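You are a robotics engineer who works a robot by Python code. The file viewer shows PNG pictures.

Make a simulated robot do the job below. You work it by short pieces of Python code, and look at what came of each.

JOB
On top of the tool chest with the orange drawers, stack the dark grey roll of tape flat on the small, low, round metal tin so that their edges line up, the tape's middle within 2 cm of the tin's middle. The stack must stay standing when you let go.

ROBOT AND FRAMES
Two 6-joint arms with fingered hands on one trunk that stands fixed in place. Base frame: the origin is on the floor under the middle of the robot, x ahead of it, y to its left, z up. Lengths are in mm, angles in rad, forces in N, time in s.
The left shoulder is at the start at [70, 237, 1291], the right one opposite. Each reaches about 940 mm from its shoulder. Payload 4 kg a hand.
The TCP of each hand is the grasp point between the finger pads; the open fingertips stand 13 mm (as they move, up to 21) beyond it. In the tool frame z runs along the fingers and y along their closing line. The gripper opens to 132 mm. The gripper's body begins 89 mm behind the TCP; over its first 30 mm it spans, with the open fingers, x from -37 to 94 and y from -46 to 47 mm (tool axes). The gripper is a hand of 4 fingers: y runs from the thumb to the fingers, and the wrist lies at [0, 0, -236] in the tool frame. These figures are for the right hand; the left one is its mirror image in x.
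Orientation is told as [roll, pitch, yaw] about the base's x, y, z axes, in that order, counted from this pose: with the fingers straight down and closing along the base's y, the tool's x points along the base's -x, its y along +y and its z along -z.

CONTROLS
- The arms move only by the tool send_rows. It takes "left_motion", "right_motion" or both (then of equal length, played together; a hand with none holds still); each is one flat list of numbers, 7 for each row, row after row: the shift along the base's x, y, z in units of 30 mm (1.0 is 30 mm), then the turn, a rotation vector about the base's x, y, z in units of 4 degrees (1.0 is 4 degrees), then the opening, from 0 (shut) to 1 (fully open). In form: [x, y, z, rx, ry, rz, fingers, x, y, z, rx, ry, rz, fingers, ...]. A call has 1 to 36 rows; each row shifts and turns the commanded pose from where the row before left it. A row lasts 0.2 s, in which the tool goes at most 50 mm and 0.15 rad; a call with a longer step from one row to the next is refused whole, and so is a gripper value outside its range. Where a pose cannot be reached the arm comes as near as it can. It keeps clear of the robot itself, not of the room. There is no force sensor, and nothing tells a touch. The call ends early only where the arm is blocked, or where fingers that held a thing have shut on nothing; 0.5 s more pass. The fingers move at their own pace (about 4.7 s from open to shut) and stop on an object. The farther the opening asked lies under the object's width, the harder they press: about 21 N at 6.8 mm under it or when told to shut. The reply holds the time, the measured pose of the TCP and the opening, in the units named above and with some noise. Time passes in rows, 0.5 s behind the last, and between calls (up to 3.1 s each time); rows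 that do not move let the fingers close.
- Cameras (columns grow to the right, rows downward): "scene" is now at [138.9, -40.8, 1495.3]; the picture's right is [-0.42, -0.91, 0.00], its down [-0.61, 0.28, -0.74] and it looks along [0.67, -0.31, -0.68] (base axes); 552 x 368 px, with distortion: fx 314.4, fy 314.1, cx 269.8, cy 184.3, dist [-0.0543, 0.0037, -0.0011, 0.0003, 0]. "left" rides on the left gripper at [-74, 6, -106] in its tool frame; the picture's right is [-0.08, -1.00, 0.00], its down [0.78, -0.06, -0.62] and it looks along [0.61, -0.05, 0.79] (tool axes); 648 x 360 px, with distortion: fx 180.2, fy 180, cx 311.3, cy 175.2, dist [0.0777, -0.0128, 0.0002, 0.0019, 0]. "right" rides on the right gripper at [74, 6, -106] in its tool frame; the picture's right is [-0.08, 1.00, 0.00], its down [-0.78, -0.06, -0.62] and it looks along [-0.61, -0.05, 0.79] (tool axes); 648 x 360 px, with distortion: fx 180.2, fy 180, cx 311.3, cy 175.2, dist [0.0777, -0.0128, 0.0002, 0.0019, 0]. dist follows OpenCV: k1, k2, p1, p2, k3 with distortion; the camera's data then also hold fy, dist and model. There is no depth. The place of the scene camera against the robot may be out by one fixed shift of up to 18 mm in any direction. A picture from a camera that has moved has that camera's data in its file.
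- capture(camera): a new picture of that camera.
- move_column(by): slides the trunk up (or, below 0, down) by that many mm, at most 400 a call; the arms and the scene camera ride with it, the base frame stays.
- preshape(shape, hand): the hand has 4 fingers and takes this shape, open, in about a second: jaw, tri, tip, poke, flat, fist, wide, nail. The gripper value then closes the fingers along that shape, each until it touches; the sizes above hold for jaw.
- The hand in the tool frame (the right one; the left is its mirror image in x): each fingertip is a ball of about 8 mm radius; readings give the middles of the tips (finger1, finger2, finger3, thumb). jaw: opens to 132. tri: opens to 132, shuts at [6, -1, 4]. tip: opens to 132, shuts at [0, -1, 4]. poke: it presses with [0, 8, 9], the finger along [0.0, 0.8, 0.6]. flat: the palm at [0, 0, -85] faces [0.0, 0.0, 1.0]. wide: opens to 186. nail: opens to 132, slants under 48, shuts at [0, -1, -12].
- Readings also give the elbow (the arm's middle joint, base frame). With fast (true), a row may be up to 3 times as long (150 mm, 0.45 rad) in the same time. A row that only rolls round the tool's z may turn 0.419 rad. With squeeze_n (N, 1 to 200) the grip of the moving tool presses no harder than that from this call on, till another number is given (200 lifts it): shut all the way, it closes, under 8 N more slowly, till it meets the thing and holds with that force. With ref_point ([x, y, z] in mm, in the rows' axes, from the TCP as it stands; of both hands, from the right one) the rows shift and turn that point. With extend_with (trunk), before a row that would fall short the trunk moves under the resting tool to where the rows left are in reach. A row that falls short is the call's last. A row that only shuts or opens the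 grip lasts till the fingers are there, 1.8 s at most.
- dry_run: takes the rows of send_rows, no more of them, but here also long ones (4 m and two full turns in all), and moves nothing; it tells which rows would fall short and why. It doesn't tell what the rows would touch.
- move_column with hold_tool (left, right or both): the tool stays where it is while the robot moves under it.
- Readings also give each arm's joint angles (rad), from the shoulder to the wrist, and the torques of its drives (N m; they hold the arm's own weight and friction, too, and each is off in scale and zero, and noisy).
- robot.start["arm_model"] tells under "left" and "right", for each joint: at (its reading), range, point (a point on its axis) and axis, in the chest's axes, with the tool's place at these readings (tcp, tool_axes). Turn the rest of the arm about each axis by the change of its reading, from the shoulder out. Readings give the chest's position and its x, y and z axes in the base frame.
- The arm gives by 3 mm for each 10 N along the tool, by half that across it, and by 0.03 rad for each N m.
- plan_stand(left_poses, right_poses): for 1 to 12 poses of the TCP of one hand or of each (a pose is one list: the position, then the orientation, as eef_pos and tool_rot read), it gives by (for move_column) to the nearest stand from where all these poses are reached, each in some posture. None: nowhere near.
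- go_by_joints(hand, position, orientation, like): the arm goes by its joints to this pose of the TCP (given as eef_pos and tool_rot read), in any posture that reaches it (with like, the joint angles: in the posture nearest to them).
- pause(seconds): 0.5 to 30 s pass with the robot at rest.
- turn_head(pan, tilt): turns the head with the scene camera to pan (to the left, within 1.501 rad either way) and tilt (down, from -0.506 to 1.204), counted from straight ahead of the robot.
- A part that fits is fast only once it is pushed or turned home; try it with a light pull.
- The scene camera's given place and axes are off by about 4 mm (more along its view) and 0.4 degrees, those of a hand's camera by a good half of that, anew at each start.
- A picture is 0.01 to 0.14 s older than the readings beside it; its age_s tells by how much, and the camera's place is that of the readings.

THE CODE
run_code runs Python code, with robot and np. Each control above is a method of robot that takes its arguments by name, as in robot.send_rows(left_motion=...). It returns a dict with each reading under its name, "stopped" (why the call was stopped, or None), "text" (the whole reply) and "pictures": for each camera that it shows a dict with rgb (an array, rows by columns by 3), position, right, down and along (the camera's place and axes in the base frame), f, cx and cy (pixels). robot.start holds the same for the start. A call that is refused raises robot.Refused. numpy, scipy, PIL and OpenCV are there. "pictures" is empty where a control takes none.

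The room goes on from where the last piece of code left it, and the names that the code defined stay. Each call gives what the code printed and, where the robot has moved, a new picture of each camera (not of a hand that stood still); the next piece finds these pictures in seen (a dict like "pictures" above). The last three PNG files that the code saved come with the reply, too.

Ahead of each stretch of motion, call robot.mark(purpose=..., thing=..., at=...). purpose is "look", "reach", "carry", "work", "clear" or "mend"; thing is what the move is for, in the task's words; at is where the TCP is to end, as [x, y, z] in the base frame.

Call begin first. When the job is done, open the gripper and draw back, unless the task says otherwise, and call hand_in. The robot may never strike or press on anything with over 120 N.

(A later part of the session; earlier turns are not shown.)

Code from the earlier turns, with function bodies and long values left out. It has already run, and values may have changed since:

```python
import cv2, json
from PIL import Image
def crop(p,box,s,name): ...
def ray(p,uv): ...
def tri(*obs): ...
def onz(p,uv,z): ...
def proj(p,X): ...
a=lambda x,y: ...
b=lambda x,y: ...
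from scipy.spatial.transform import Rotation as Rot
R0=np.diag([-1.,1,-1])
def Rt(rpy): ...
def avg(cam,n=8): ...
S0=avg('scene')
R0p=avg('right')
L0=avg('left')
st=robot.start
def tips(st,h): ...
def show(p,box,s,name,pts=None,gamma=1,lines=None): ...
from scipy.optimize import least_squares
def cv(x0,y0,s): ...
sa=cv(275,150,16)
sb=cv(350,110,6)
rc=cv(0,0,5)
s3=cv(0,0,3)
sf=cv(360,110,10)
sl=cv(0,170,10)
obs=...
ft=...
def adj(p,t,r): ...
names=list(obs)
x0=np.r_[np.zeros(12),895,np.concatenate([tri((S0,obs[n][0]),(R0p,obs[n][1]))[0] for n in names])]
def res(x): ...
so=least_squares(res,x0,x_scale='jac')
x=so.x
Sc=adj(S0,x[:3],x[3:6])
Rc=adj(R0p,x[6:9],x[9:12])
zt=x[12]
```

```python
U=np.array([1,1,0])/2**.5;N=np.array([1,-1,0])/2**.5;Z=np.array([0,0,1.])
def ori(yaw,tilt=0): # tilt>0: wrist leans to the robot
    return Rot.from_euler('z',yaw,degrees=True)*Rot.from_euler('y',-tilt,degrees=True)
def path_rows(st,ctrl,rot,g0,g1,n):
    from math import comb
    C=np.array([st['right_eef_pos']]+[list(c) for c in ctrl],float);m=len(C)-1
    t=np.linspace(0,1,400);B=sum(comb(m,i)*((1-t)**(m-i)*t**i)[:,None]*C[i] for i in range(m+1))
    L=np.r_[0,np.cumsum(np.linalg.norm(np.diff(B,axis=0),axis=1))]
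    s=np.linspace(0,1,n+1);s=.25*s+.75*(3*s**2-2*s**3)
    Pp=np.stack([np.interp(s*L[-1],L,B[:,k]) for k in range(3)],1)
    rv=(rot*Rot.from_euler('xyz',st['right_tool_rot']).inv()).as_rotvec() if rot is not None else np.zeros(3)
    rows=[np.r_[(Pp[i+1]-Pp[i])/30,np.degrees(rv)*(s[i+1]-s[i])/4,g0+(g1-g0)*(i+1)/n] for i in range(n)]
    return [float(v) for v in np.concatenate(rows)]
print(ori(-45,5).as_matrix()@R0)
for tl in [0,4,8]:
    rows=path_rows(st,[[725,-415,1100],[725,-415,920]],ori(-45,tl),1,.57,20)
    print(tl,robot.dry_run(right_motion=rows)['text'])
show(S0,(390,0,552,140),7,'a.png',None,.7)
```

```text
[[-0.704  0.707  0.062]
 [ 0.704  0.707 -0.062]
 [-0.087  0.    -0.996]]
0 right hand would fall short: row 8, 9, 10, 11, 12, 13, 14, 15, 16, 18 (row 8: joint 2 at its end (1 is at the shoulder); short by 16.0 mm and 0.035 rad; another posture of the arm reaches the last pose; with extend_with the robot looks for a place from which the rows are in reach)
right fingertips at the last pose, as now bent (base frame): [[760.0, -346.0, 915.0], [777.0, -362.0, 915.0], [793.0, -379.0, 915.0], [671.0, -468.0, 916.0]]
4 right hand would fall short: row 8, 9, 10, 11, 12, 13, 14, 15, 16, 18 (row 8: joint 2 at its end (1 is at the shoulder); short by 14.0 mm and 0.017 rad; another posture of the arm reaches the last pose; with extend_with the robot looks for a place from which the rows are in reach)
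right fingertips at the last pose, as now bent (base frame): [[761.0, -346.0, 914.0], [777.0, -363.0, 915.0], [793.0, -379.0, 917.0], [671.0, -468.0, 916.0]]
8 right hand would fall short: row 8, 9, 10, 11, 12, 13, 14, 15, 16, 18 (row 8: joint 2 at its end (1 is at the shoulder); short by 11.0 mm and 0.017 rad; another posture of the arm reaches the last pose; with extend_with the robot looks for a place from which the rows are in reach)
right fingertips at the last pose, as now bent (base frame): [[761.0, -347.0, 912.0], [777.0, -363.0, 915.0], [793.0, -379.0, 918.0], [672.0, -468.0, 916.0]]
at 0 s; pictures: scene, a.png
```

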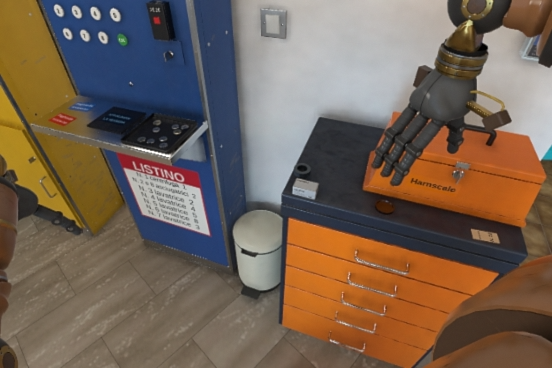

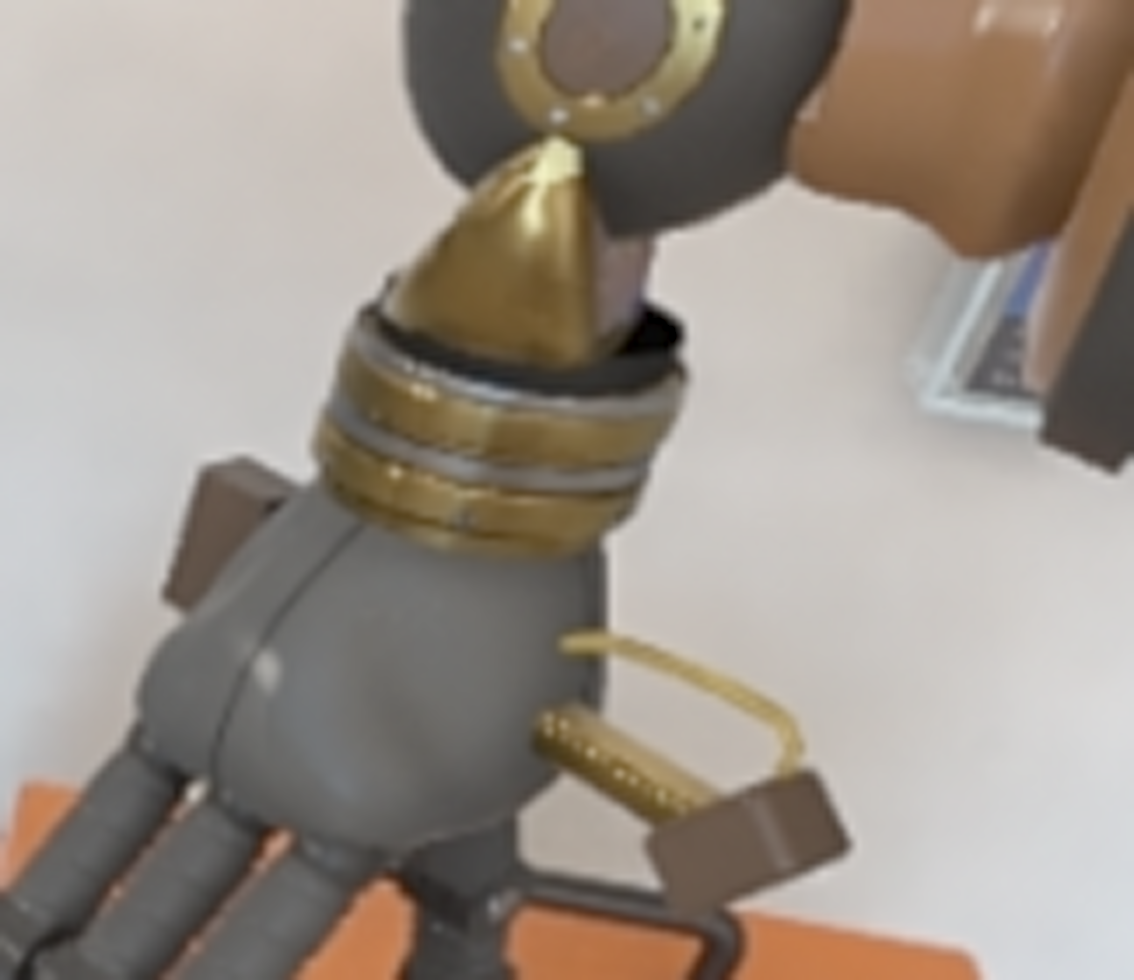

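```python
def T2B(st,pts,h='right'): return np.array(st[h+'_eef_pos'])+np.array(pts,float)@Rt(st[h+'_tool_rot']).T
show(Sc,(390,0,552,140),7,'a.png',T2B(st,[[74,6,-106],[-74,6,-106],[-74,-6,-106],[0,0,-236]]),.7)
AM=st['arm_model']['right']
at=np.array(AM['at']);rg=np.array(AM['range']);pt=np.array(AM['point']);ax=np.array(AM['axis'])
def fk(q,chest):
    M=np.eye(3);t=np.zeros(3);J=[]
    for i in range(7):
        J.append(M@pt[i]+t+chest)
        if i==2: continue
        Ri=Rot.from_rotvec(ax[i]/np.linalg.norm(ax[i])*(q[i]-at[i])).as_matrix()
        t=M@(pt[i]-Ri@pt[i])+t;M=M@Ri
    return M@AM['tcp']+t+chest,M@np.array(AM['tool_axes']).T,np.array(J)
idx=[0,1,3,4,5,6]
def ik(pos,rot,q0,chest):
    Rg=rot.as_matrix()@R0
    def f(v):
        q=np.zeros(7);q[idx]=v;p,M,_=fk(q,chest)
        return np.r_[p-pos,200*Rot.from_matrix(M@Rg.T).as_rotvec()]
    s=least_squares(f,np.clip(np.array(q0)[idx],rg[idx,0]+1e-4,rg[idx,1]-1e-4),bounds=(rg[idx,0],rg[idx,1]),max_nfev=60)
    q=np.zeros(7);q[idx]=s.x;return q,np.linalg.norm(s.fun)
ch=np.array([0,0,1291.])
rng=np.random.default_rng(0)
def allik(pos,rot,chest,n=14):
    out=[]
    for i in range(n):
        q,e=ik(np.array(pos,float),rot,at if i==0 else rng.uniform(rg[:,0],rg[:,1]),chest)
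        if e<1 and not any(np.abs(q-o).max()<.05 for o in out): out.append(q)
    return out
for pos in [[725,-415,920],[725,-415,1000],[512,-538,930],[512,-538,1000]]:
    print(pos)
    for q in allik(pos,ori(-45,0),ch): print('  ',q,fk(q,ch)[2][3].round())
```

```text
[725, -415, 920]
   [ 1.105  0.269  0.     0.52   0.12  -1.639 -1.019] [ 392. -332. 1164.]
[725, -415, 1000]
   [ 1.147  0.28   0.     0.672  0.118 -1.832 -1.011] [ 396. -336. 1178.]
[512, -538, 930]
   [ 0.356  0.838  0.     1.524 -2.316  1.896  2.32 ] [ 183. -503. 1077.]
   [-0.907  2.304  0.     1.524 -0.796  0.696  2.302] [ 278. -503. 1415.]
   [-0.907  2.304  0.     1.524  2.347 -0.696 -0.84 ] [ 278. -503. 1415.]
   [ 0.356  0.837  0.     1.524  0.825 -1.896 -0.822] [ 183. -503. 1077.]
[512, -538, 1000]
   [-0.703  2.251  0.     1.576 -0.894  0.864  2.362] [ 239. -515. 1443.]
   [-0.704  2.252  0.     1.576  2.249 -0.864 -0.78 ] [ 239. -515. 1443.]
at 0 s; pictures: a.png
```

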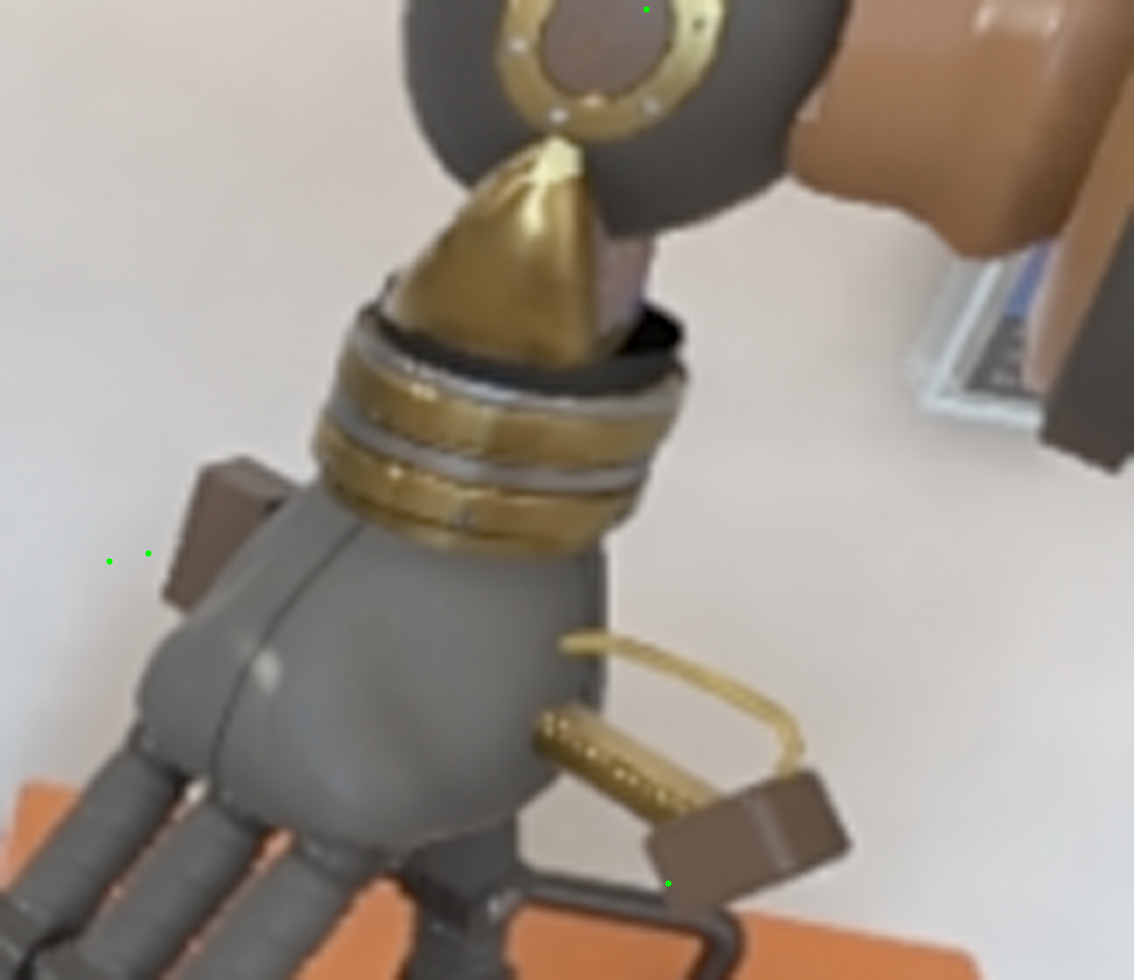

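```python
for dz in [0,40,-60]:
  c=ch+[0,0,dz]
  for yaw in [-45,-65,-85]:
    for tl in [-8,0,5,8,12,16]:
        q,e=ik(np.array([725,-415,920.]),ori(yaw,tl),[1.1,.27,0,.52,.12,-1.6,-1],c)
        print(dz,yaw,tl,q,round(e,1),'flipped q5',round(q[4]-np.pi,3))
```

```text
0 -45 -8 [ 1.279  0.284  0.     0.178  0.148 -1.546 -1.069] 11.9 flipped q5 -2.994
0 -45 0 [ 1.105  0.269  0.     0.52   0.12  -1.639 -1.019] 0.0 flipped q5 -3.021
0 -45 5 [ 0.989  0.262  0.     0.74   0.096 -1.671 -0.988] 0.0 flipped q5 -3.045
0 -45 8 [ 0.937  0.257  0.     0.835  0.074 -1.671 -0.973] 0.0 flipped q5 -3.067
0 -45 12 [ 0.877  0.248  0.     0.941  0.039 -1.66  -0.957] 0.0 flipped q5 -3.103
0 -45 16 [ 0.824  0.238  0.     1.03  -0.002 -1.641 -0.944] 0.0 flipped q5 -3.143
0 -65 -8 [ 1.276  0.297  0.     0.178  0.189 -1.532 -0.736] 7.5 flipped q5 -2.953
0 -65 0 [ 1.105  0.269  0.     0.52   0.12  -1.639 -0.67 ] 0.0 flipped q5 -3.021
0 -65 5 [ 1.017  0.251  0.     0.69   0.062 -1.668 -0.64 ] 0.0 flipped q5 -3.079
0 -65 8 [ 0.976  0.239  0.     0.766  0.021 -1.673 -0.627] 0.0 flipped q5 -3.121
0 -65 12 [ 0.93   0.222  0.     0.849 -0.04  -1.671 -0.614] 0.0 flipped q5 -3.181
0 -65 16 [ 0.889  0.203  0.     0.919 -0.105 -1.661 -0.603] 0.0 flipped q5 -3.246
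0 -85 -8 [ 1.274  0.305  0.     0.178  0.218 -1.514 -0.4  ] 1.3 flipped q5 -2.924
0 -85 0 [ 1.105  0.269  0.     0.52   0.12  -1.639 -0.321] 0.0 flipped q5 -3.021
0 -85 5 [ 1.057  0.243  0.     0.616  0.036 -1.66  -0.295] 0.0 flipped q5 -3.106
0 -85 8 [ 1.034  0.227  0.     0.659 -0.019 -1.666 -0.283] 0.0 flipped q5 -3.16
0 -85 12 [ 1.008  0.204  0.     0.705 -0.094 -1.669 -0.269] 0.0 flipped q5 -3.236
0 -85 16 [ 0.985  0.181  0.     0.741 -0.173 -1.667 -0.258] 0.0 flipped q5 -3.314
40 -45 -8 [ 1.221  0.28   0.     0.178  0.163 -1.469 -1.071] 17.6 flipped q5 -2.979
40 -45 0 [ 1.158  0.26   0.     0.301  0.104 -1.472 -1.035] 0.0 flipped q5 -3.038
40 -45 5 [ 0.983  0.254  0.     0.636  0.092 -1.561 -0.991] 0.0 flipped q5 -3.049
40 -45 8 [ 0.923  0.249  0.     0.746  0.071 -1.568 -0.973] 0.0 flipped q5 -3.07
40 -45 12 [ 0.856  0.24   0.     0.863  0.036 -1.562 -0.952] 0.0 flipped q5 -3.106
40 -45 16 [ 0.8    0.23   0.     0.957 -0.005 -1.544 -0.934] 0.0 flipped q5 -3.147
40 -65 -8 [ 1.218  0.293  0.     0.178  0.205 -1.455 -0.74 ] 13.2 flipped q5 -2.937
40 -65 0 [ 1.158  0.26   0.     0.301  0.104 -1.472 -0.686] 0.0 flipped q5 -3.038
40 -65 5 [ 1.016  0.244  0.     0.575  0.058 -1.553 -0.641] 0.0 flipped q5 -3.084
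40 -65 8 [ 0.967  0.232  0.     0.666  0.018 -1.565 -0.623] 0.0 flipped q5 -3.124
40 -65 12 [ 0.915  0.215  0.     0.761 -0.042 -1.568 -0.602] 0.0 flipped q5 -3.183
40 -65 16 [ 0.87   0.197  0.     0.836 -0.107 -1.562 -0.585] 0.0 flipped q5 -3.248
40 -85 -8 [ 1.215  0.301  0.     0.178  0.234 -1.436 -0.405] 7.2 flipped q5 -2.907
40 -85 0 [ 1.158  0.26   0.     0.301  0.104 -1.472 -0.337] 0.0 flipped q5 -3.038
40 -85 5 [ 1.069  0.235  0.     0.475  0.029 -1.531 -0.294] 0.0 flipped q5 -3.113
40 -85 8 [ 1.039  0.22   0.     0.534 -0.024 -1.545 -0.275] 0.0 flipped q5 -3.165
40 -85 12 [ 1.007  0.197  0.     0.591 -0.098 -1.554 -0.253] 0.0 flipped q5 -3.239
40 -85 16 [ 0.982  0.175  0.     0.632 -0.175 -1.556 -0.233] 0.0 flipped q5 -3.316
-60 -45 -8 [ 1.366  0.288  0.     0.178  0.125 -1.652 -1.066] 6.1 flipped q5 -3.017
-60 -45 0 [ 1.128  0.278  0.     0.649  0.121 -1.791 -1.012] 0.0 flipped q5 -3.021
-60 -45 5 [ 1.034  0.271  0.     0.83   0.094 -1.805 -0.989] 0.0 flipped q5 -3.048
-60 -45 8 [ 0.988  0.265  0.     0.916  0.072 -1.802 -0.98 ] 0.0 flipped q5 -3.07
-60 -45 12 [ 0.933  0.257  0.     1.016  0.037 -1.789 -0.969] 0.0 flipped q5 -3.105
-60 -45 16 [ 0.883  0.247  0.     1.102 -0.003 -1.769 -0.961] 0.0 flipped q5 -3.144
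-60 -65 -8 [ 1.364  0.301  0.     0.178  0.165 -1.639 -0.729] 1.6 flipped q5 -2.977
-60 -65 0 [ 1.128  0.278  0.     0.649  0.121 -1.791 -0.662] 0.0 flipped q5 -3.021
-60 -65 5 [ 1.058  0.26   0.     0.787  0.059 -1.806 -0.645] 0.0 flipped q5 -3.082
-60 -65 8 [ 1.023  0.247  0.     0.854  0.017 -1.807 -0.639] 0.0 flipped q5 -3.125
-60 -65 12 [ 0.98   0.23   0.     0.931 -0.044 -1.801 -0.633] 0.0 flipped q5 -3.185
-60 -65 16 [ 0.942  0.211  0.     0.998 -0.109 -1.79  -0.63 ] 0.0 flipped q5 -3.25
-60 -85 -8 [ 1.216  0.317  0.     0.463  0.241 -1.745 -0.352] 0.0 flipped q5 -2.9
-60 -85 0 [ 1.128  0.278  0.     0.649  0.121 -1.791 -0.313] 0.0 flipped q5 -3.021
-60 -85 5 [ 1.091  0.251  0.     0.725  0.033 -1.802 -0.302] 0.0 flipped q5 -3.109
-60 -85 8 [ 1.072  0.234  0.     0.762 -0.023 -1.805 -0.297] 0.0 flipped q5 -3.164
-60 -85 12 [ 1.048  0.211  0.     0.804 -0.1   -1.805 -0.294] 0.0 flipped q5 -3.241
-60 -85 16 [ 1.027  0.187  0.     0.838 -0.179 -1.8   -0.292] 0.0 flipped q5 -3.321
at 0 s; pictures: none, as the robot has not moved
```

```python
def un(p): p=np.array(p,float);return np.stack([p@U,p@N,p@Z],-1)
def simj(pos,rot,c=ch,pr=False):
    q1,e=ik(np.array(pos,float),rot,[1.1,.27,0,.52,.12,-1.6,-1],c)
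    p0=fk(at,c)[0];d=np.array(pos)-p0;dev=0;zmin=1e9
    for s in np.linspace(0,1,21):
        p,M,J=fk(at+(q1-at)*s,c)
        k=np.clip((p-p0)@d/(d@d),0,1);dev=max(dev,np.linalg.norm(p-p0-k*d));zmin=min(zmin,p[2])
        if pr: print(round(s,2),p.round(),un(p).round(),M[:,2].round(2),'elb',J[3].round(),'wr',J[5].round())
    print(pos,q1,round(e,1),'dev',round(dev),'zmin',round(zmin))
    return q1
for pos,tl in [([700,-390,1020],6),([690,-380,1060],10),([690,-380,1120],20),([600,-380,1120],30),([650,-300,1050],15)]:
    simj(pos,ori(-45,tl))
simj([700,-390,1020],ori(-45,6),pr=True)
print(robot.plan_stand(right_poses=[[725,-415,920]+list(ori(-45,6).as_euler('xyz')),[512,-538,930]+list(ori(-45,6).as_euler('xyz')),[490,-515,1000]+list(ori(-45,6).as_euler('xyz'))])['text'])
# vending machine
for n_,uv,z in [('vend front right foot',s3(706,815),0),('vend front left foot',s3(428,735),0),('shelf corner900',s3(512,470),900),('shelf corner1000',s3(512,470),1000),('shelf back 900',s3(620,368),900),('shelf back 800',s3(620,368),800)]:
    print(n_,onz(Sc,uv,z),un(onz(Sc,uv,z)).round())
```

```text
[700, -390, 1020] [ 0.959  0.254  0.     1.104  0.096 -1.989 -0.946] 0.0 dev 433 zmin 1020
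[690, -380, 1060] [ 0.934  0.238  0.     1.251  0.051 -2.007 -0.941] 17.6 dev 415 zmin 1052
[690, -380, 1120] [ 0.926  0.195  0.     1.434 -0.116 -2.007 -0.995] 23.9 dev 384 zmin 1111
[600, -380, 1120] [ 0.592  0.17   0.     1.987 -0.302 -2.007 -1.059] 40.1 dev 322 zmin 1105
[650, -300, 1050] [ 0.706  0.026  0.     1.631 -0.228 -2.007 -0.938] 34.8 dev 356 zmin 1035
0.0 [ 405. -442. 1170.] [ -26.  599. 1170.] [ 0.  0. -1.] elb [  87. -571. 1423.] wr [ 405. -442. 1406.]
0.05 [ 453. -412. 1182.] [  29.  611. 1182.] [ 0.19  0.22 -0.96] elb [  86. -581. 1395.] wr [ 408. -463. 1408.]
0.1 [ 500. -389. 1210.] [  78.  628. 1210.] [ 0.37  0.4  -0.84] elb [  87. -588. 1367.] wr [ 411. -483. 1408.]
0.15 [ 543. -377. 1250.] [ 117.  651. 1250.] [ 0.54  0.53 -0.65] elb [  90. -593. 1339.] wr [ 415. -502. 1405.]
0.2 [ 580. -379. 1299.] [ 142.  679. 1299.] [ 0.68  0.6  -0.42] elb [  97. -595. 1311.] wr [ 419. -520. 1399.]
0.25 [ 611. -396. 1350.] [ 152.  712. 1350.] [ 0.79  0.59 -0.18] elb [ 105. -595. 1283.] wr [ 425. -536. 1392.]
0.3 [ 634. -428. 1397.] [ 146.  751. 1397.] [0.85 0.52 0.06] elb [ 116. -592. 1257.] wr [ 433. -550. 1382.]
0.35 [ 651. -471. 1434.] [ 127.  793. 1434.] [0.88 0.38 0.27] elb [ 129. -586. 1231.] wr [ 442. -562. 1371.]
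0.4 [ 662. -523. 1458.] [  98.  838. 1458.] [0.88 0.2  0.42] elb [ 144. -578. 1208.] wr [ 452. -570. 1358.]
0.45 [ 669. -579. 1464.] [  64.  882. 1464.] [ 0.86 -0.01  0.51] elb [ 161. -568. 1186.] wr [ 465. -576. 1344.]
0.5 [ 675. -632. 1452.] [  30.  924. 1452.] [ 0.82 -0.23  0.52] elb [ 179. -556. 1166.] wr [ 480. -578. 1330.]
0.55 [ 681. -678. 1422.] [   2.  961. 1422.] [ 0.78 -0.43  0.45] elb [ 199. -541. 1149.] wr [ 497. -576. 1316.]
0.6 [ 688. -712. 1378.] [ -17.  990. 1378.] [ 0.73 -0.6   0.32] elb [ 219. -524. 1134.] wr [ 515. -570. 1302.]
0.65 [ 697. -729. 1322.] [ -22. 1008. 1322.] [ 0.69 -0.71  0.14] elb [ 240. -505. 1122.] wr [ 535. -560. 1289.]
0.7 [ 707. -727. 1260.] [ -14. 1014. 1260.] [ 0.64 -0.77 -0.07] elb [ 261. -484. 1113.] wr [ 556. -546. 1277.]
0.75 [ 717. -705. 1197.] [   8. 1006. 1197.] [ 0.59 -0.75 -0.3 ] elb [ 282. -461. 1107.] wr [ 578. -527. 1267.]
0.8 [ 725. -665. 1139.] [  42.  983. 1139.] [ 0.53 -0.68 -0.51] elb [ 303. -436. 1104.] wr [ 600. -505. 1260.]
0.85 [ 729. -609. 1089.] [  84.  946. 1089.] [ 0.45 -0.56 -0.7 ] elb [ 322. -411. 1103.] wr [ 623. -478. 1254.]
0.9 [ 726. -541. 1051.] [ 131.  896. 1051.] [ 0.35 -0.4  -0.85] elb [ 340. -384. 1105.] wr [ 644. -446. 1252.]
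0.95 [ 717. -466. 1028.] [ 177.  837. 1028.] [ 0.22 -0.23 -0.95] elb [ 357. -356. 1110.] wr [ 664. -411. 1252.]
1.0 [ 700. -390. 1020.] [ 219.  771. 1020.] [ 0.07 -0.07 -0.99] elb [ 372. -327. 1118.] wr [ 683. -373. 1255.]
[700, -390, 1020] [ 0.959  0.254  0.     1.104  0.096 -1.989 -0.946] 0.0 dev 433 zmin 1020
by: -100.0
vend front right foot [1049.2 -256.4    0. ] [561. 923.   0.]
vend front left foot [1439.6  174.3    0. ] [1141.  895.    0.]
shelf corner900 [959.1 -84.8 900. ] [618. 738. 900.]
shelf corner1000 [ 820.1  -77.2 1000. ] [ 525.  634. 1000.]
shelf back 900 [1101.  -241.2  900. ] [608. 949. 900.]
shelf back 800 [1264.2 -275.3  800. ] [ 699. 1089.  800.]
at 0 s; pictures: scene
```

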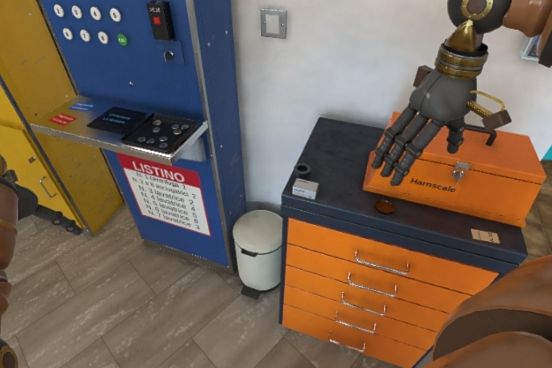

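```python
def B(u,n,z): return u*U+n*N+z*Z
hov=B(220,796,990);rh=ori(-45,6)
q1,e=ik(hov,rh,[1.1,.27,0,.52,.12,-1.6,-1],ch);print(q1,e)
for pos in [B(220,806,922),B(150,760,970),B(-18,742,970),B(-18,742,932),B(-18,700,990)]:
    for tl in [0,6,15]: print(un(pos).round(),tl,*ik(pos,ori(-45,tl),q1,ch))
p0=fk(at,ch)[0]
def qpath(c,s):
    q=at+(q1-at)*s
    q[idx]+=sum(c.reshape(3,6)[k]*np.sin((k+1)*np.pi*s) for k in range(3))
    return q
ss=np.linspace(0,1,15)
mid=B(150,660,1120)
def cost(c):
    Q=np.array([qpath(c,s) for s in ss]);F=[fk(q,ch) for q in Q]
    Pp=np.array([f[0] for f in F]);ref=np.array([(1-s)**2*p0+2*s*(1-s)*mid+s*s*hov for s in ss])
    dr=[Rot.from_matrix(F[i+1][1]@F[i][1].T).as_rotvec() for i in range(len(ss)-1)]
    return np.r_[np.diff(Q,axis=0).ravel()*3,(Pp-ref).ravel()/40,np.ravel(dr)*2]
c_=least_squares(cost,np.zeros(18),max_nfev=25).x
for s in np.linspace(0,1,21):
    q=qpath(c_,s);p,M,J=fk(q,ch);print(round(s,2),q.round(2),un(p).round(),M[:,2].round(2),'elb',J[3].round(),'wr',un(J[5]).round(),'cam',un(p+M@[94,0,-106]).round())
```

```text
[ 0.996  0.264  0.     0.935  0.09  -1.857 -0.973] 2.9217187276890454e-13
[220. 806. 922.] 0 [ 1.107  0.268  0.     0.521  0.119 -1.643 -1.018] 2.900426382138574e-13
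[220. 806. 922.] 6 [ 0.974  0.259  0.     0.774  0.088 -1.675 -0.982] 6.982482216258478e-12
[220. 806. 922.] 15 [ 0.84   0.24   0.     1.01   0.008 -1.65  -0.947] 4.92641372474798e-13
[150. 760. 970.] 0 [ 0.794  0.396  0.     1.206  0.311 -2.007 -0.936] 4.920127161924443
[150. 760. 970.] 6 [ 0.735  0.385  0.     1.326  0.252 -1.993 -0.922] 9.401636179217727e-13
[150. 760. 970.] 15 [ 0.644  0.368  0.     1.478  0.157 -1.928 -0.909] 3.088985152898184e-13
[-18. 742. 970.] 0 [ 0.407  0.871  0.     1.56   0.867 -1.972 -0.794] 1.404163395822771e-12
[-18. 742. 970.] 6 [ 0.329  0.913  0.     1.663  0.857 -1.886 -0.735] 3.4418767569848076e-13
[-18. 742. 970.] 15 [ 0.21   0.976  0.     1.801  0.809 -1.754 -0.641] 5.368883610211848e-13
[-18. 742. 932.] 0 [ 0.358  0.839  0.     1.528  0.827 -1.9   -0.819] 6.734625292235633e-13
[-18. 742. 932.] 6 [ 0.28   0.874  0.     1.631  0.809 -1.817 -0.759] 2.6516255462133743e-13
[-18. 742. 932.] 15 [ 0.164  0.924  0.     1.767  0.747 -1.692 -0.666] 2.47541554863102e-12
[-18. 700. 990.] 0 [ 0.31   0.964  0.     1.745  1.019 -1.977 -0.629] 2.7950899465313993e-13
[-18. 700. 990.] 6 [ 0.235  1.018  0.     1.839  0.997 -1.884 -0.573] 3.6110294006768785e-13
[-18. 700. 990.] 15 [ 0.116  1.101  0.     1.967  0.933 -1.742 -0.474] 7.376042160701886e-13
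0.0 [ 0.1   1.94  0.    2.08 -1.2   1.49  2.04] [ -26.  599. 1170.] [ 0.  0. -1.] elb [  87. -571. 1423.] wr [ -26.  599. 1406.] cam [ -93.  533. 1276.]
0.05 [ 0.08  1.91  0.    2.02 -1.13  1.42  1.91] [  -6.  603. 1164.] [ 0.03  0.13 -0.99] elb [  91. -575. 1412.] wr [ -33.  619. 1398.] cam [ -89.  548. 1265.]
0.1 [ 0.05  1.88  0.    1.97 -1.05  1.35  1.78] [  12.  609. 1160.] [ 0.07  0.25 -0.97] elb [  95. -578. 1402.] wr [ -40.  639. 1388.] cam [ -85.  565. 1253.]
0.15 [ 0.02  1.85  0.    1.91 -0.97  1.29  1.65] [  28.  617. 1155.] [ 0.1   0.36 -0.93] elb [  99. -581. 1392.] wr [ -49.  660. 1375.] cam [ -81.  582. 1238.]
0.2 [-0.03  1.83  0.    1.85 -0.88  1.22  1.52] [  43.  626. 1150.] [ 0.14  0.46 -0.88] elb [ 104. -583. 1383.] wr [ -58.  680. 1357.] cam [ -77.  597. 1220.]
0.25 [-0.09  1.81  0.    1.79 -0.77  1.15  1.38] [  57.  636. 1141.] [ 0.19  0.56 -0.81] elb [ 108. -585. 1372.] wr [ -68.  698. 1332.] cam [ -71.  611. 1197.]
0.3 [-0.15  1.77  0.    1.75 -0.66  1.06  1.23] [  72.  646. 1131.] [ 0.25  0.65 -0.72] elb [ 111. -588. 1358.] wr [ -78.  711. 1302.] cam [ -62.  621. 1169.]
0.35 [-0.21  1.73  0.    1.73 -0.53  0.95  1.08] [  90.  655. 1120.] [ 0.34  0.71 -0.61] elb [ 112. -591. 1339.] wr [ -86.  716. 1264.] cam [ -47.  626. 1137.]
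0.4 [-0.26  1.66  0.    1.74 -0.4   0.8   0.92] [ 110.  664. 1109.] [ 0.46  0.74 -0.48] elb [ 108. -594. 1313.] wr [ -92.  711. 1222.] cam [ -26.  625. 1103.]
0.45 [-0.3   1.56  0.    1.78 -0.27  0.62  0.75] [ 129.  674. 1099.] [ 0.61  0.72 -0.34] elb [  99. -595. 1279.] wr [ -92.  693. 1180.] cam [   2.  619. 1072.]
0.5 [-0.31  1.44  0.    1.85 -0.14  0.4   0.58] [ 144.  687. 1092.] [ 0.76  0.62 -0.21] elb [  85. -592. 1237.] wr [ -86.  664. 1143.] cam [  33.  611. 1048.]
0.55 [-0.29  1.29  0.    1.93 -0.02  0.14  0.41] [ 154.  699. 1086.] [ 0.88  0.46 -0.13] elb [  71. -581. 1189.] wr [ -70.  629. 1117.] cam [  65.  603. 1033.]
0.6 [-0.24  1.13  0.    2.02  0.08 -0.15  0.23] [ 159.  709. 1080.] [ 0.96  0.27 -0.12] elb [  63. -561. 1136.] wr [ -46.  594. 1108.] cam [  93.  595. 1027.]
0.65 [-0.16  0.96  0.    2.09  0.16 -0.45  0.05] [ 162.  715. 1072.] [ 0.98  0.1  -0.17] elb [  67. -531. 1084.] wr [ -18.  568. 1113.] cam [ 116.  589. 1027.]
0.7 [-0.05  0.8   0.    2.11  0.22 -0.74 -0.12] [ 167.  722. 1063.] [ 0.96 -0.03 -0.28] elb [  88. -493. 1039.] wr [  11.  557. 1129.] cam [ 135.  587. 1031.]
0.75 [ 0.09  0.65  0.    2.08  0.25 -1.01 -0.29] [ 176.  732. 1051.] [ 0.91 -0.11 -0.41] elb [ 126. -452. 1009.] wr [  42.  562. 1148.] cam [ 153.  593. 1035.]
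0.8 [ 0.25  0.52  0.    1.98  0.25 -1.25 -0.44] [ 189.  748. 1036.] [ 0.82 -0.15 -0.55] elb [ 176. -414.  997.] wr [  76.  587. 1168.] cam [ 170.  608. 1039.]
0.85 [ 0.42  0.42  0.    1.81  0.24 -1.45 -0.58] [ 203.  769. 1019.] [ 0.69 -0.16 -0.7 ] elb [ 232. -383. 1006.] wr [ 113.  627. 1185.] cam [ 188.  631. 1043.]
0.9 [ 0.61  0.35  0.    1.56  0.2  -1.61 -0.72] [ 214.  790. 1002.] [ 0.52 -0.15 -0.84] elb [ 287. -360. 1033.] wr [ 152.  677. 1200.] cam [ 203.  657. 1050.]
0.95 [ 0.8   0.3   0.    1.26  0.15 -1.74 -0.85] [220. 802. 990.] [ 0.31 -0.12 -0.94] elb [ 337. -343. 1075.] wr [ 188.  729. 1213.] cam [ 214.  680. 1062.]
1.0 [ 1.    0.26  0.    0.94  0.09 -1.86 -0.97] [220. 796. 990.] [ 0.07 -0.07 -0.99] elb [ 377. -330. 1130.] wr [ 220.  771. 1225.] cam [ 220.  691. 1086.]
at 0 s; pictures: none, as the robot has not moved
```

```python
sd=np.linspace(0,1,301);Qd=np.array([qpath(c_,s) for s in sd]);Fd=[fk(q,ch) for q in Qd]
w=[np.sqrt((np.linalg.norm(Fd[i+1][0]-Fd[i][0])/45)**2+(Rot.from_matrix(Fd[i+1][1]@Fd[i][1].T).magnitude()/.15)**2+(np.abs(Qd[i+1]-Qd[i]).max()/.3)**2) for i in range(300)]
W=np.r_[0,np.cumsum(w)];print(W[-1])
n=30
v=np.minimum(1,np.minimum(np.arange(1,n+1),np.arange(n,0,-1))/3);sv=np.interp(np.r_[0,np.cumsum(v)]/v.sum()*W[-1],W,sd)
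Fs=[fk(qpath(c_,s),ch) for s in sv]
rows1=np.array([np.r_[(Fs[i+1][0]-Fs[i][0])/30,np.degrees(Rot.from_matrix(Fs[i+1][1]@Fs[i][1].T).as_rotvec())/4,max(.57,1-.43*(i+1)/15)] for i in range(n)])
print(np.linalg.norm(rows1[:,3:6],axis=1)*np.radians(4),np.linalg.norm(rows1[:,:3],axis=1)*30)
print(np.array([qpath(c_,s) for s in sv]).round(2))
d=robot.dry_run(right_motion=rows1.ravel().tolist());print(d['text'],d.keys())
```

```text
29.771630944530624
[0.045 0.09  0.134 0.132 0.131 0.129 0.129 0.131 0.133 0.136 0.137 0.137
 0.137 0.135 0.133 0.13  0.126 0.122 0.118 0.118 0.12  0.123 0.128 0.13
 0.13  0.132 0.134 0.135 0.09  0.045] [ 6.345 12.634 18.709 18.396 18.372 18.767 19.234 19.338 18.836 17.717
 15.973 14.03  12.165 10.472  8.984  7.755  6.996  7.123  8.57  11.479
 15.224 18.452 20.127 19.468 16.765 12.833  7.772  2.376  3.167  2.672]
[[ 0.1   1.94  0.    2.08 -1.2   1.49  2.04]
 [ 0.1   1.93  0.    2.06 -1.18  1.47  2.  ]
 [ 0.08  1.91  0.    2.03 -1.13  1.43  1.93]
 [ 0.06  1.88  0.    1.98 -1.07  1.36  1.8 ]
 [ 0.03  1.86  0.    1.92 -0.99  1.3   1.68]
 [-0.02  1.83  0.    1.86 -0.89  1.23  1.54]
 [-0.08  1.81  0.    1.8  -0.79  1.16  1.4 ]
 [-0.13  1.78  0.    1.76 -0.69  1.09  1.27]
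 [-0.19  1.75  0.    1.74 -0.58  1.    1.14]
 [-0.23  1.7   0.    1.73 -0.48  0.9   1.02]
 [-0.27  1.65  0.    1.74 -0.38  0.78  0.9 ]
 [-0.29  1.58  0.    1.77 -0.29  0.66  0.79]
 [-0.31  1.51  0.    1.8  -0.21  0.53  0.68]
 [-0.31  1.43  0.    1.85 -0.13  0.38  0.57]
 [-0.3   1.35  0.    1.9  -0.06  0.23  0.47]
 [-0.28  1.26  0.    1.95  0.01  0.07  0.36]
 [-0.25  1.15  0.    2.01  0.07 -0.11  0.25]
 [-0.21  1.05  0.    2.06  0.12 -0.3   0.14]
 [-0.14  0.93  0.    2.09  0.17 -0.5   0.02]
 [-0.06  0.81  0.    2.11  0.21 -0.7  -0.1 ]
 [ 0.03  0.7   0.    2.1   0.24 -0.9  -0.22]
 [ 0.14  0.6   0.    2.06  0.25 -1.09 -0.34]
 [ 0.25  0.52  0.    1.98  0.25 -1.25 -0.44]
 [ 0.36  0.45  0.    1.87  0.24 -1.39 -0.54]
 [ 0.48  0.4   0.    1.74  0.23 -1.5  -0.63]
 [ 0.58  0.36  0.    1.59  0.2  -1.59 -0.7 ]
 [ 0.69  0.33  0.    1.44  0.18 -1.67 -0.78]
 [ 0.79  0.3   0.    1.27  0.15 -1.74 -0.84]
 [ 0.9   0.28  0.    1.1   0.12 -1.8  -0.91]
 [ 0.96  0.27  0.    0.99  0.1  -1.84 -0.95]
 [ 1.    0.26  0.    0.94  0.09 -1.86 -0.97]]
every row is in reach
right fingertips at the last pose, as now bent (base frame): [[755.0, -339.0, 982.0], [771.0, -356.0, 985.0], [787.0, -372.0, 987.0], [666.0, -461.0, 986.0]] dict_keys(['stopped', 'text', 'every row is in reach', 'right fingertips at the last pose, as now bent (base frame)', 'pictures'])
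at 0 s; pictures: scene
```

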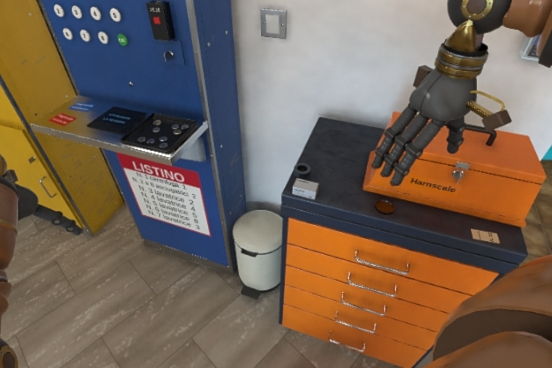

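```python
robot.mark(purpose='reach',thing='dark grey roll of tape',at=hov.round().tolist())
r=robot.send_rows(right_motion=rows1.ravel().tolist());print(r['text'])
```

```text
time_s: 6.6
left_eef_pos: [698.8, 236.1, 964.3]
left_tool_rot: [-0.001, 0.0, 0.0]
left_opening: 131.7
left_shape: jaw
left_fingertips: [[-22.8, 74.3, 5.1], [0.6, 74.2, 5.5], [23.1, 74.2, 5.0], [0.1, -75.8, 4.2]]
left_joint angles: [0.911, 0.0, 0.0, 1.066, 0.0, -1.977, 1.571]
left_joint torques: [24.26, 0.16, 0.84, 7.52, 0.12, -0.03, 0.03]
left_elbow: [371.0, 240.5, 1096.9]
right_eef_pos: [718.7, -406.8, 990.1]
right_tool_rot: [-0.001, -0.106, -0.787]
right_opening: 75.4
right_shape: jaw
right_fingertips: [[22.6, 44.8, 4.8], [0.2, 44.7, 5.0], [-22.9, 45.1, 5.4], [-0.6, -46.5, 4.0]]
right_joint angles: [0.993, 0.264, 0.0, 0.944, 0.089, -1.861, -0.972]
right_joint torques: [22.86, 5.41, -1.66, 7.47, -0.04, -0.05, 0.16]
right_elbow: [375.3, -328.7, 1126.9]
right joints allow a turn about the tool's z of: [3.84, -1.92]
trunk travel left (down, up): [-774.0, 166.0]
chest position: [0.4, -1.4, 1291.2]
chest axes: [[1.0, 0.0001, -0.0004], [-0.0001, 1.0, 0.0001], [0.0004, -0.0001, 1.0]]
head pan, tilt: [-0.431, 0.744]
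at 7 s; pictures: scene, right
```

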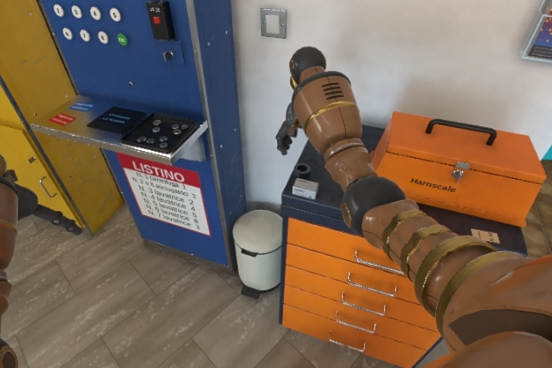

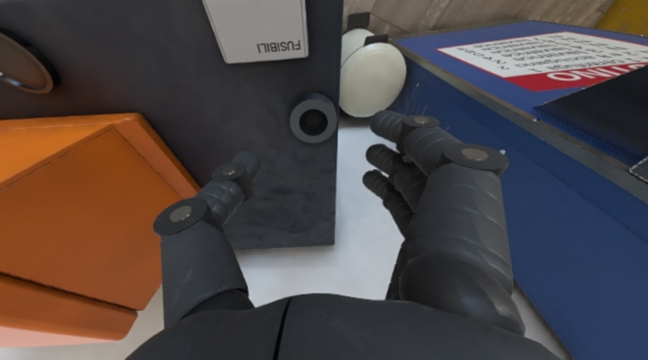

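```python
r1=r
R1=avg('right');S1=avg('scene')
show(R1,(195,0,355,160),7,'a.png',None,.6)
show(R1,(0,0,350,360),4,'b.png',None,.6)
show(S1,(350,100,552,260),6,'c.png',None,.7)
```

```text
at 7 s; pictures: a.png, b.png, c.png
```

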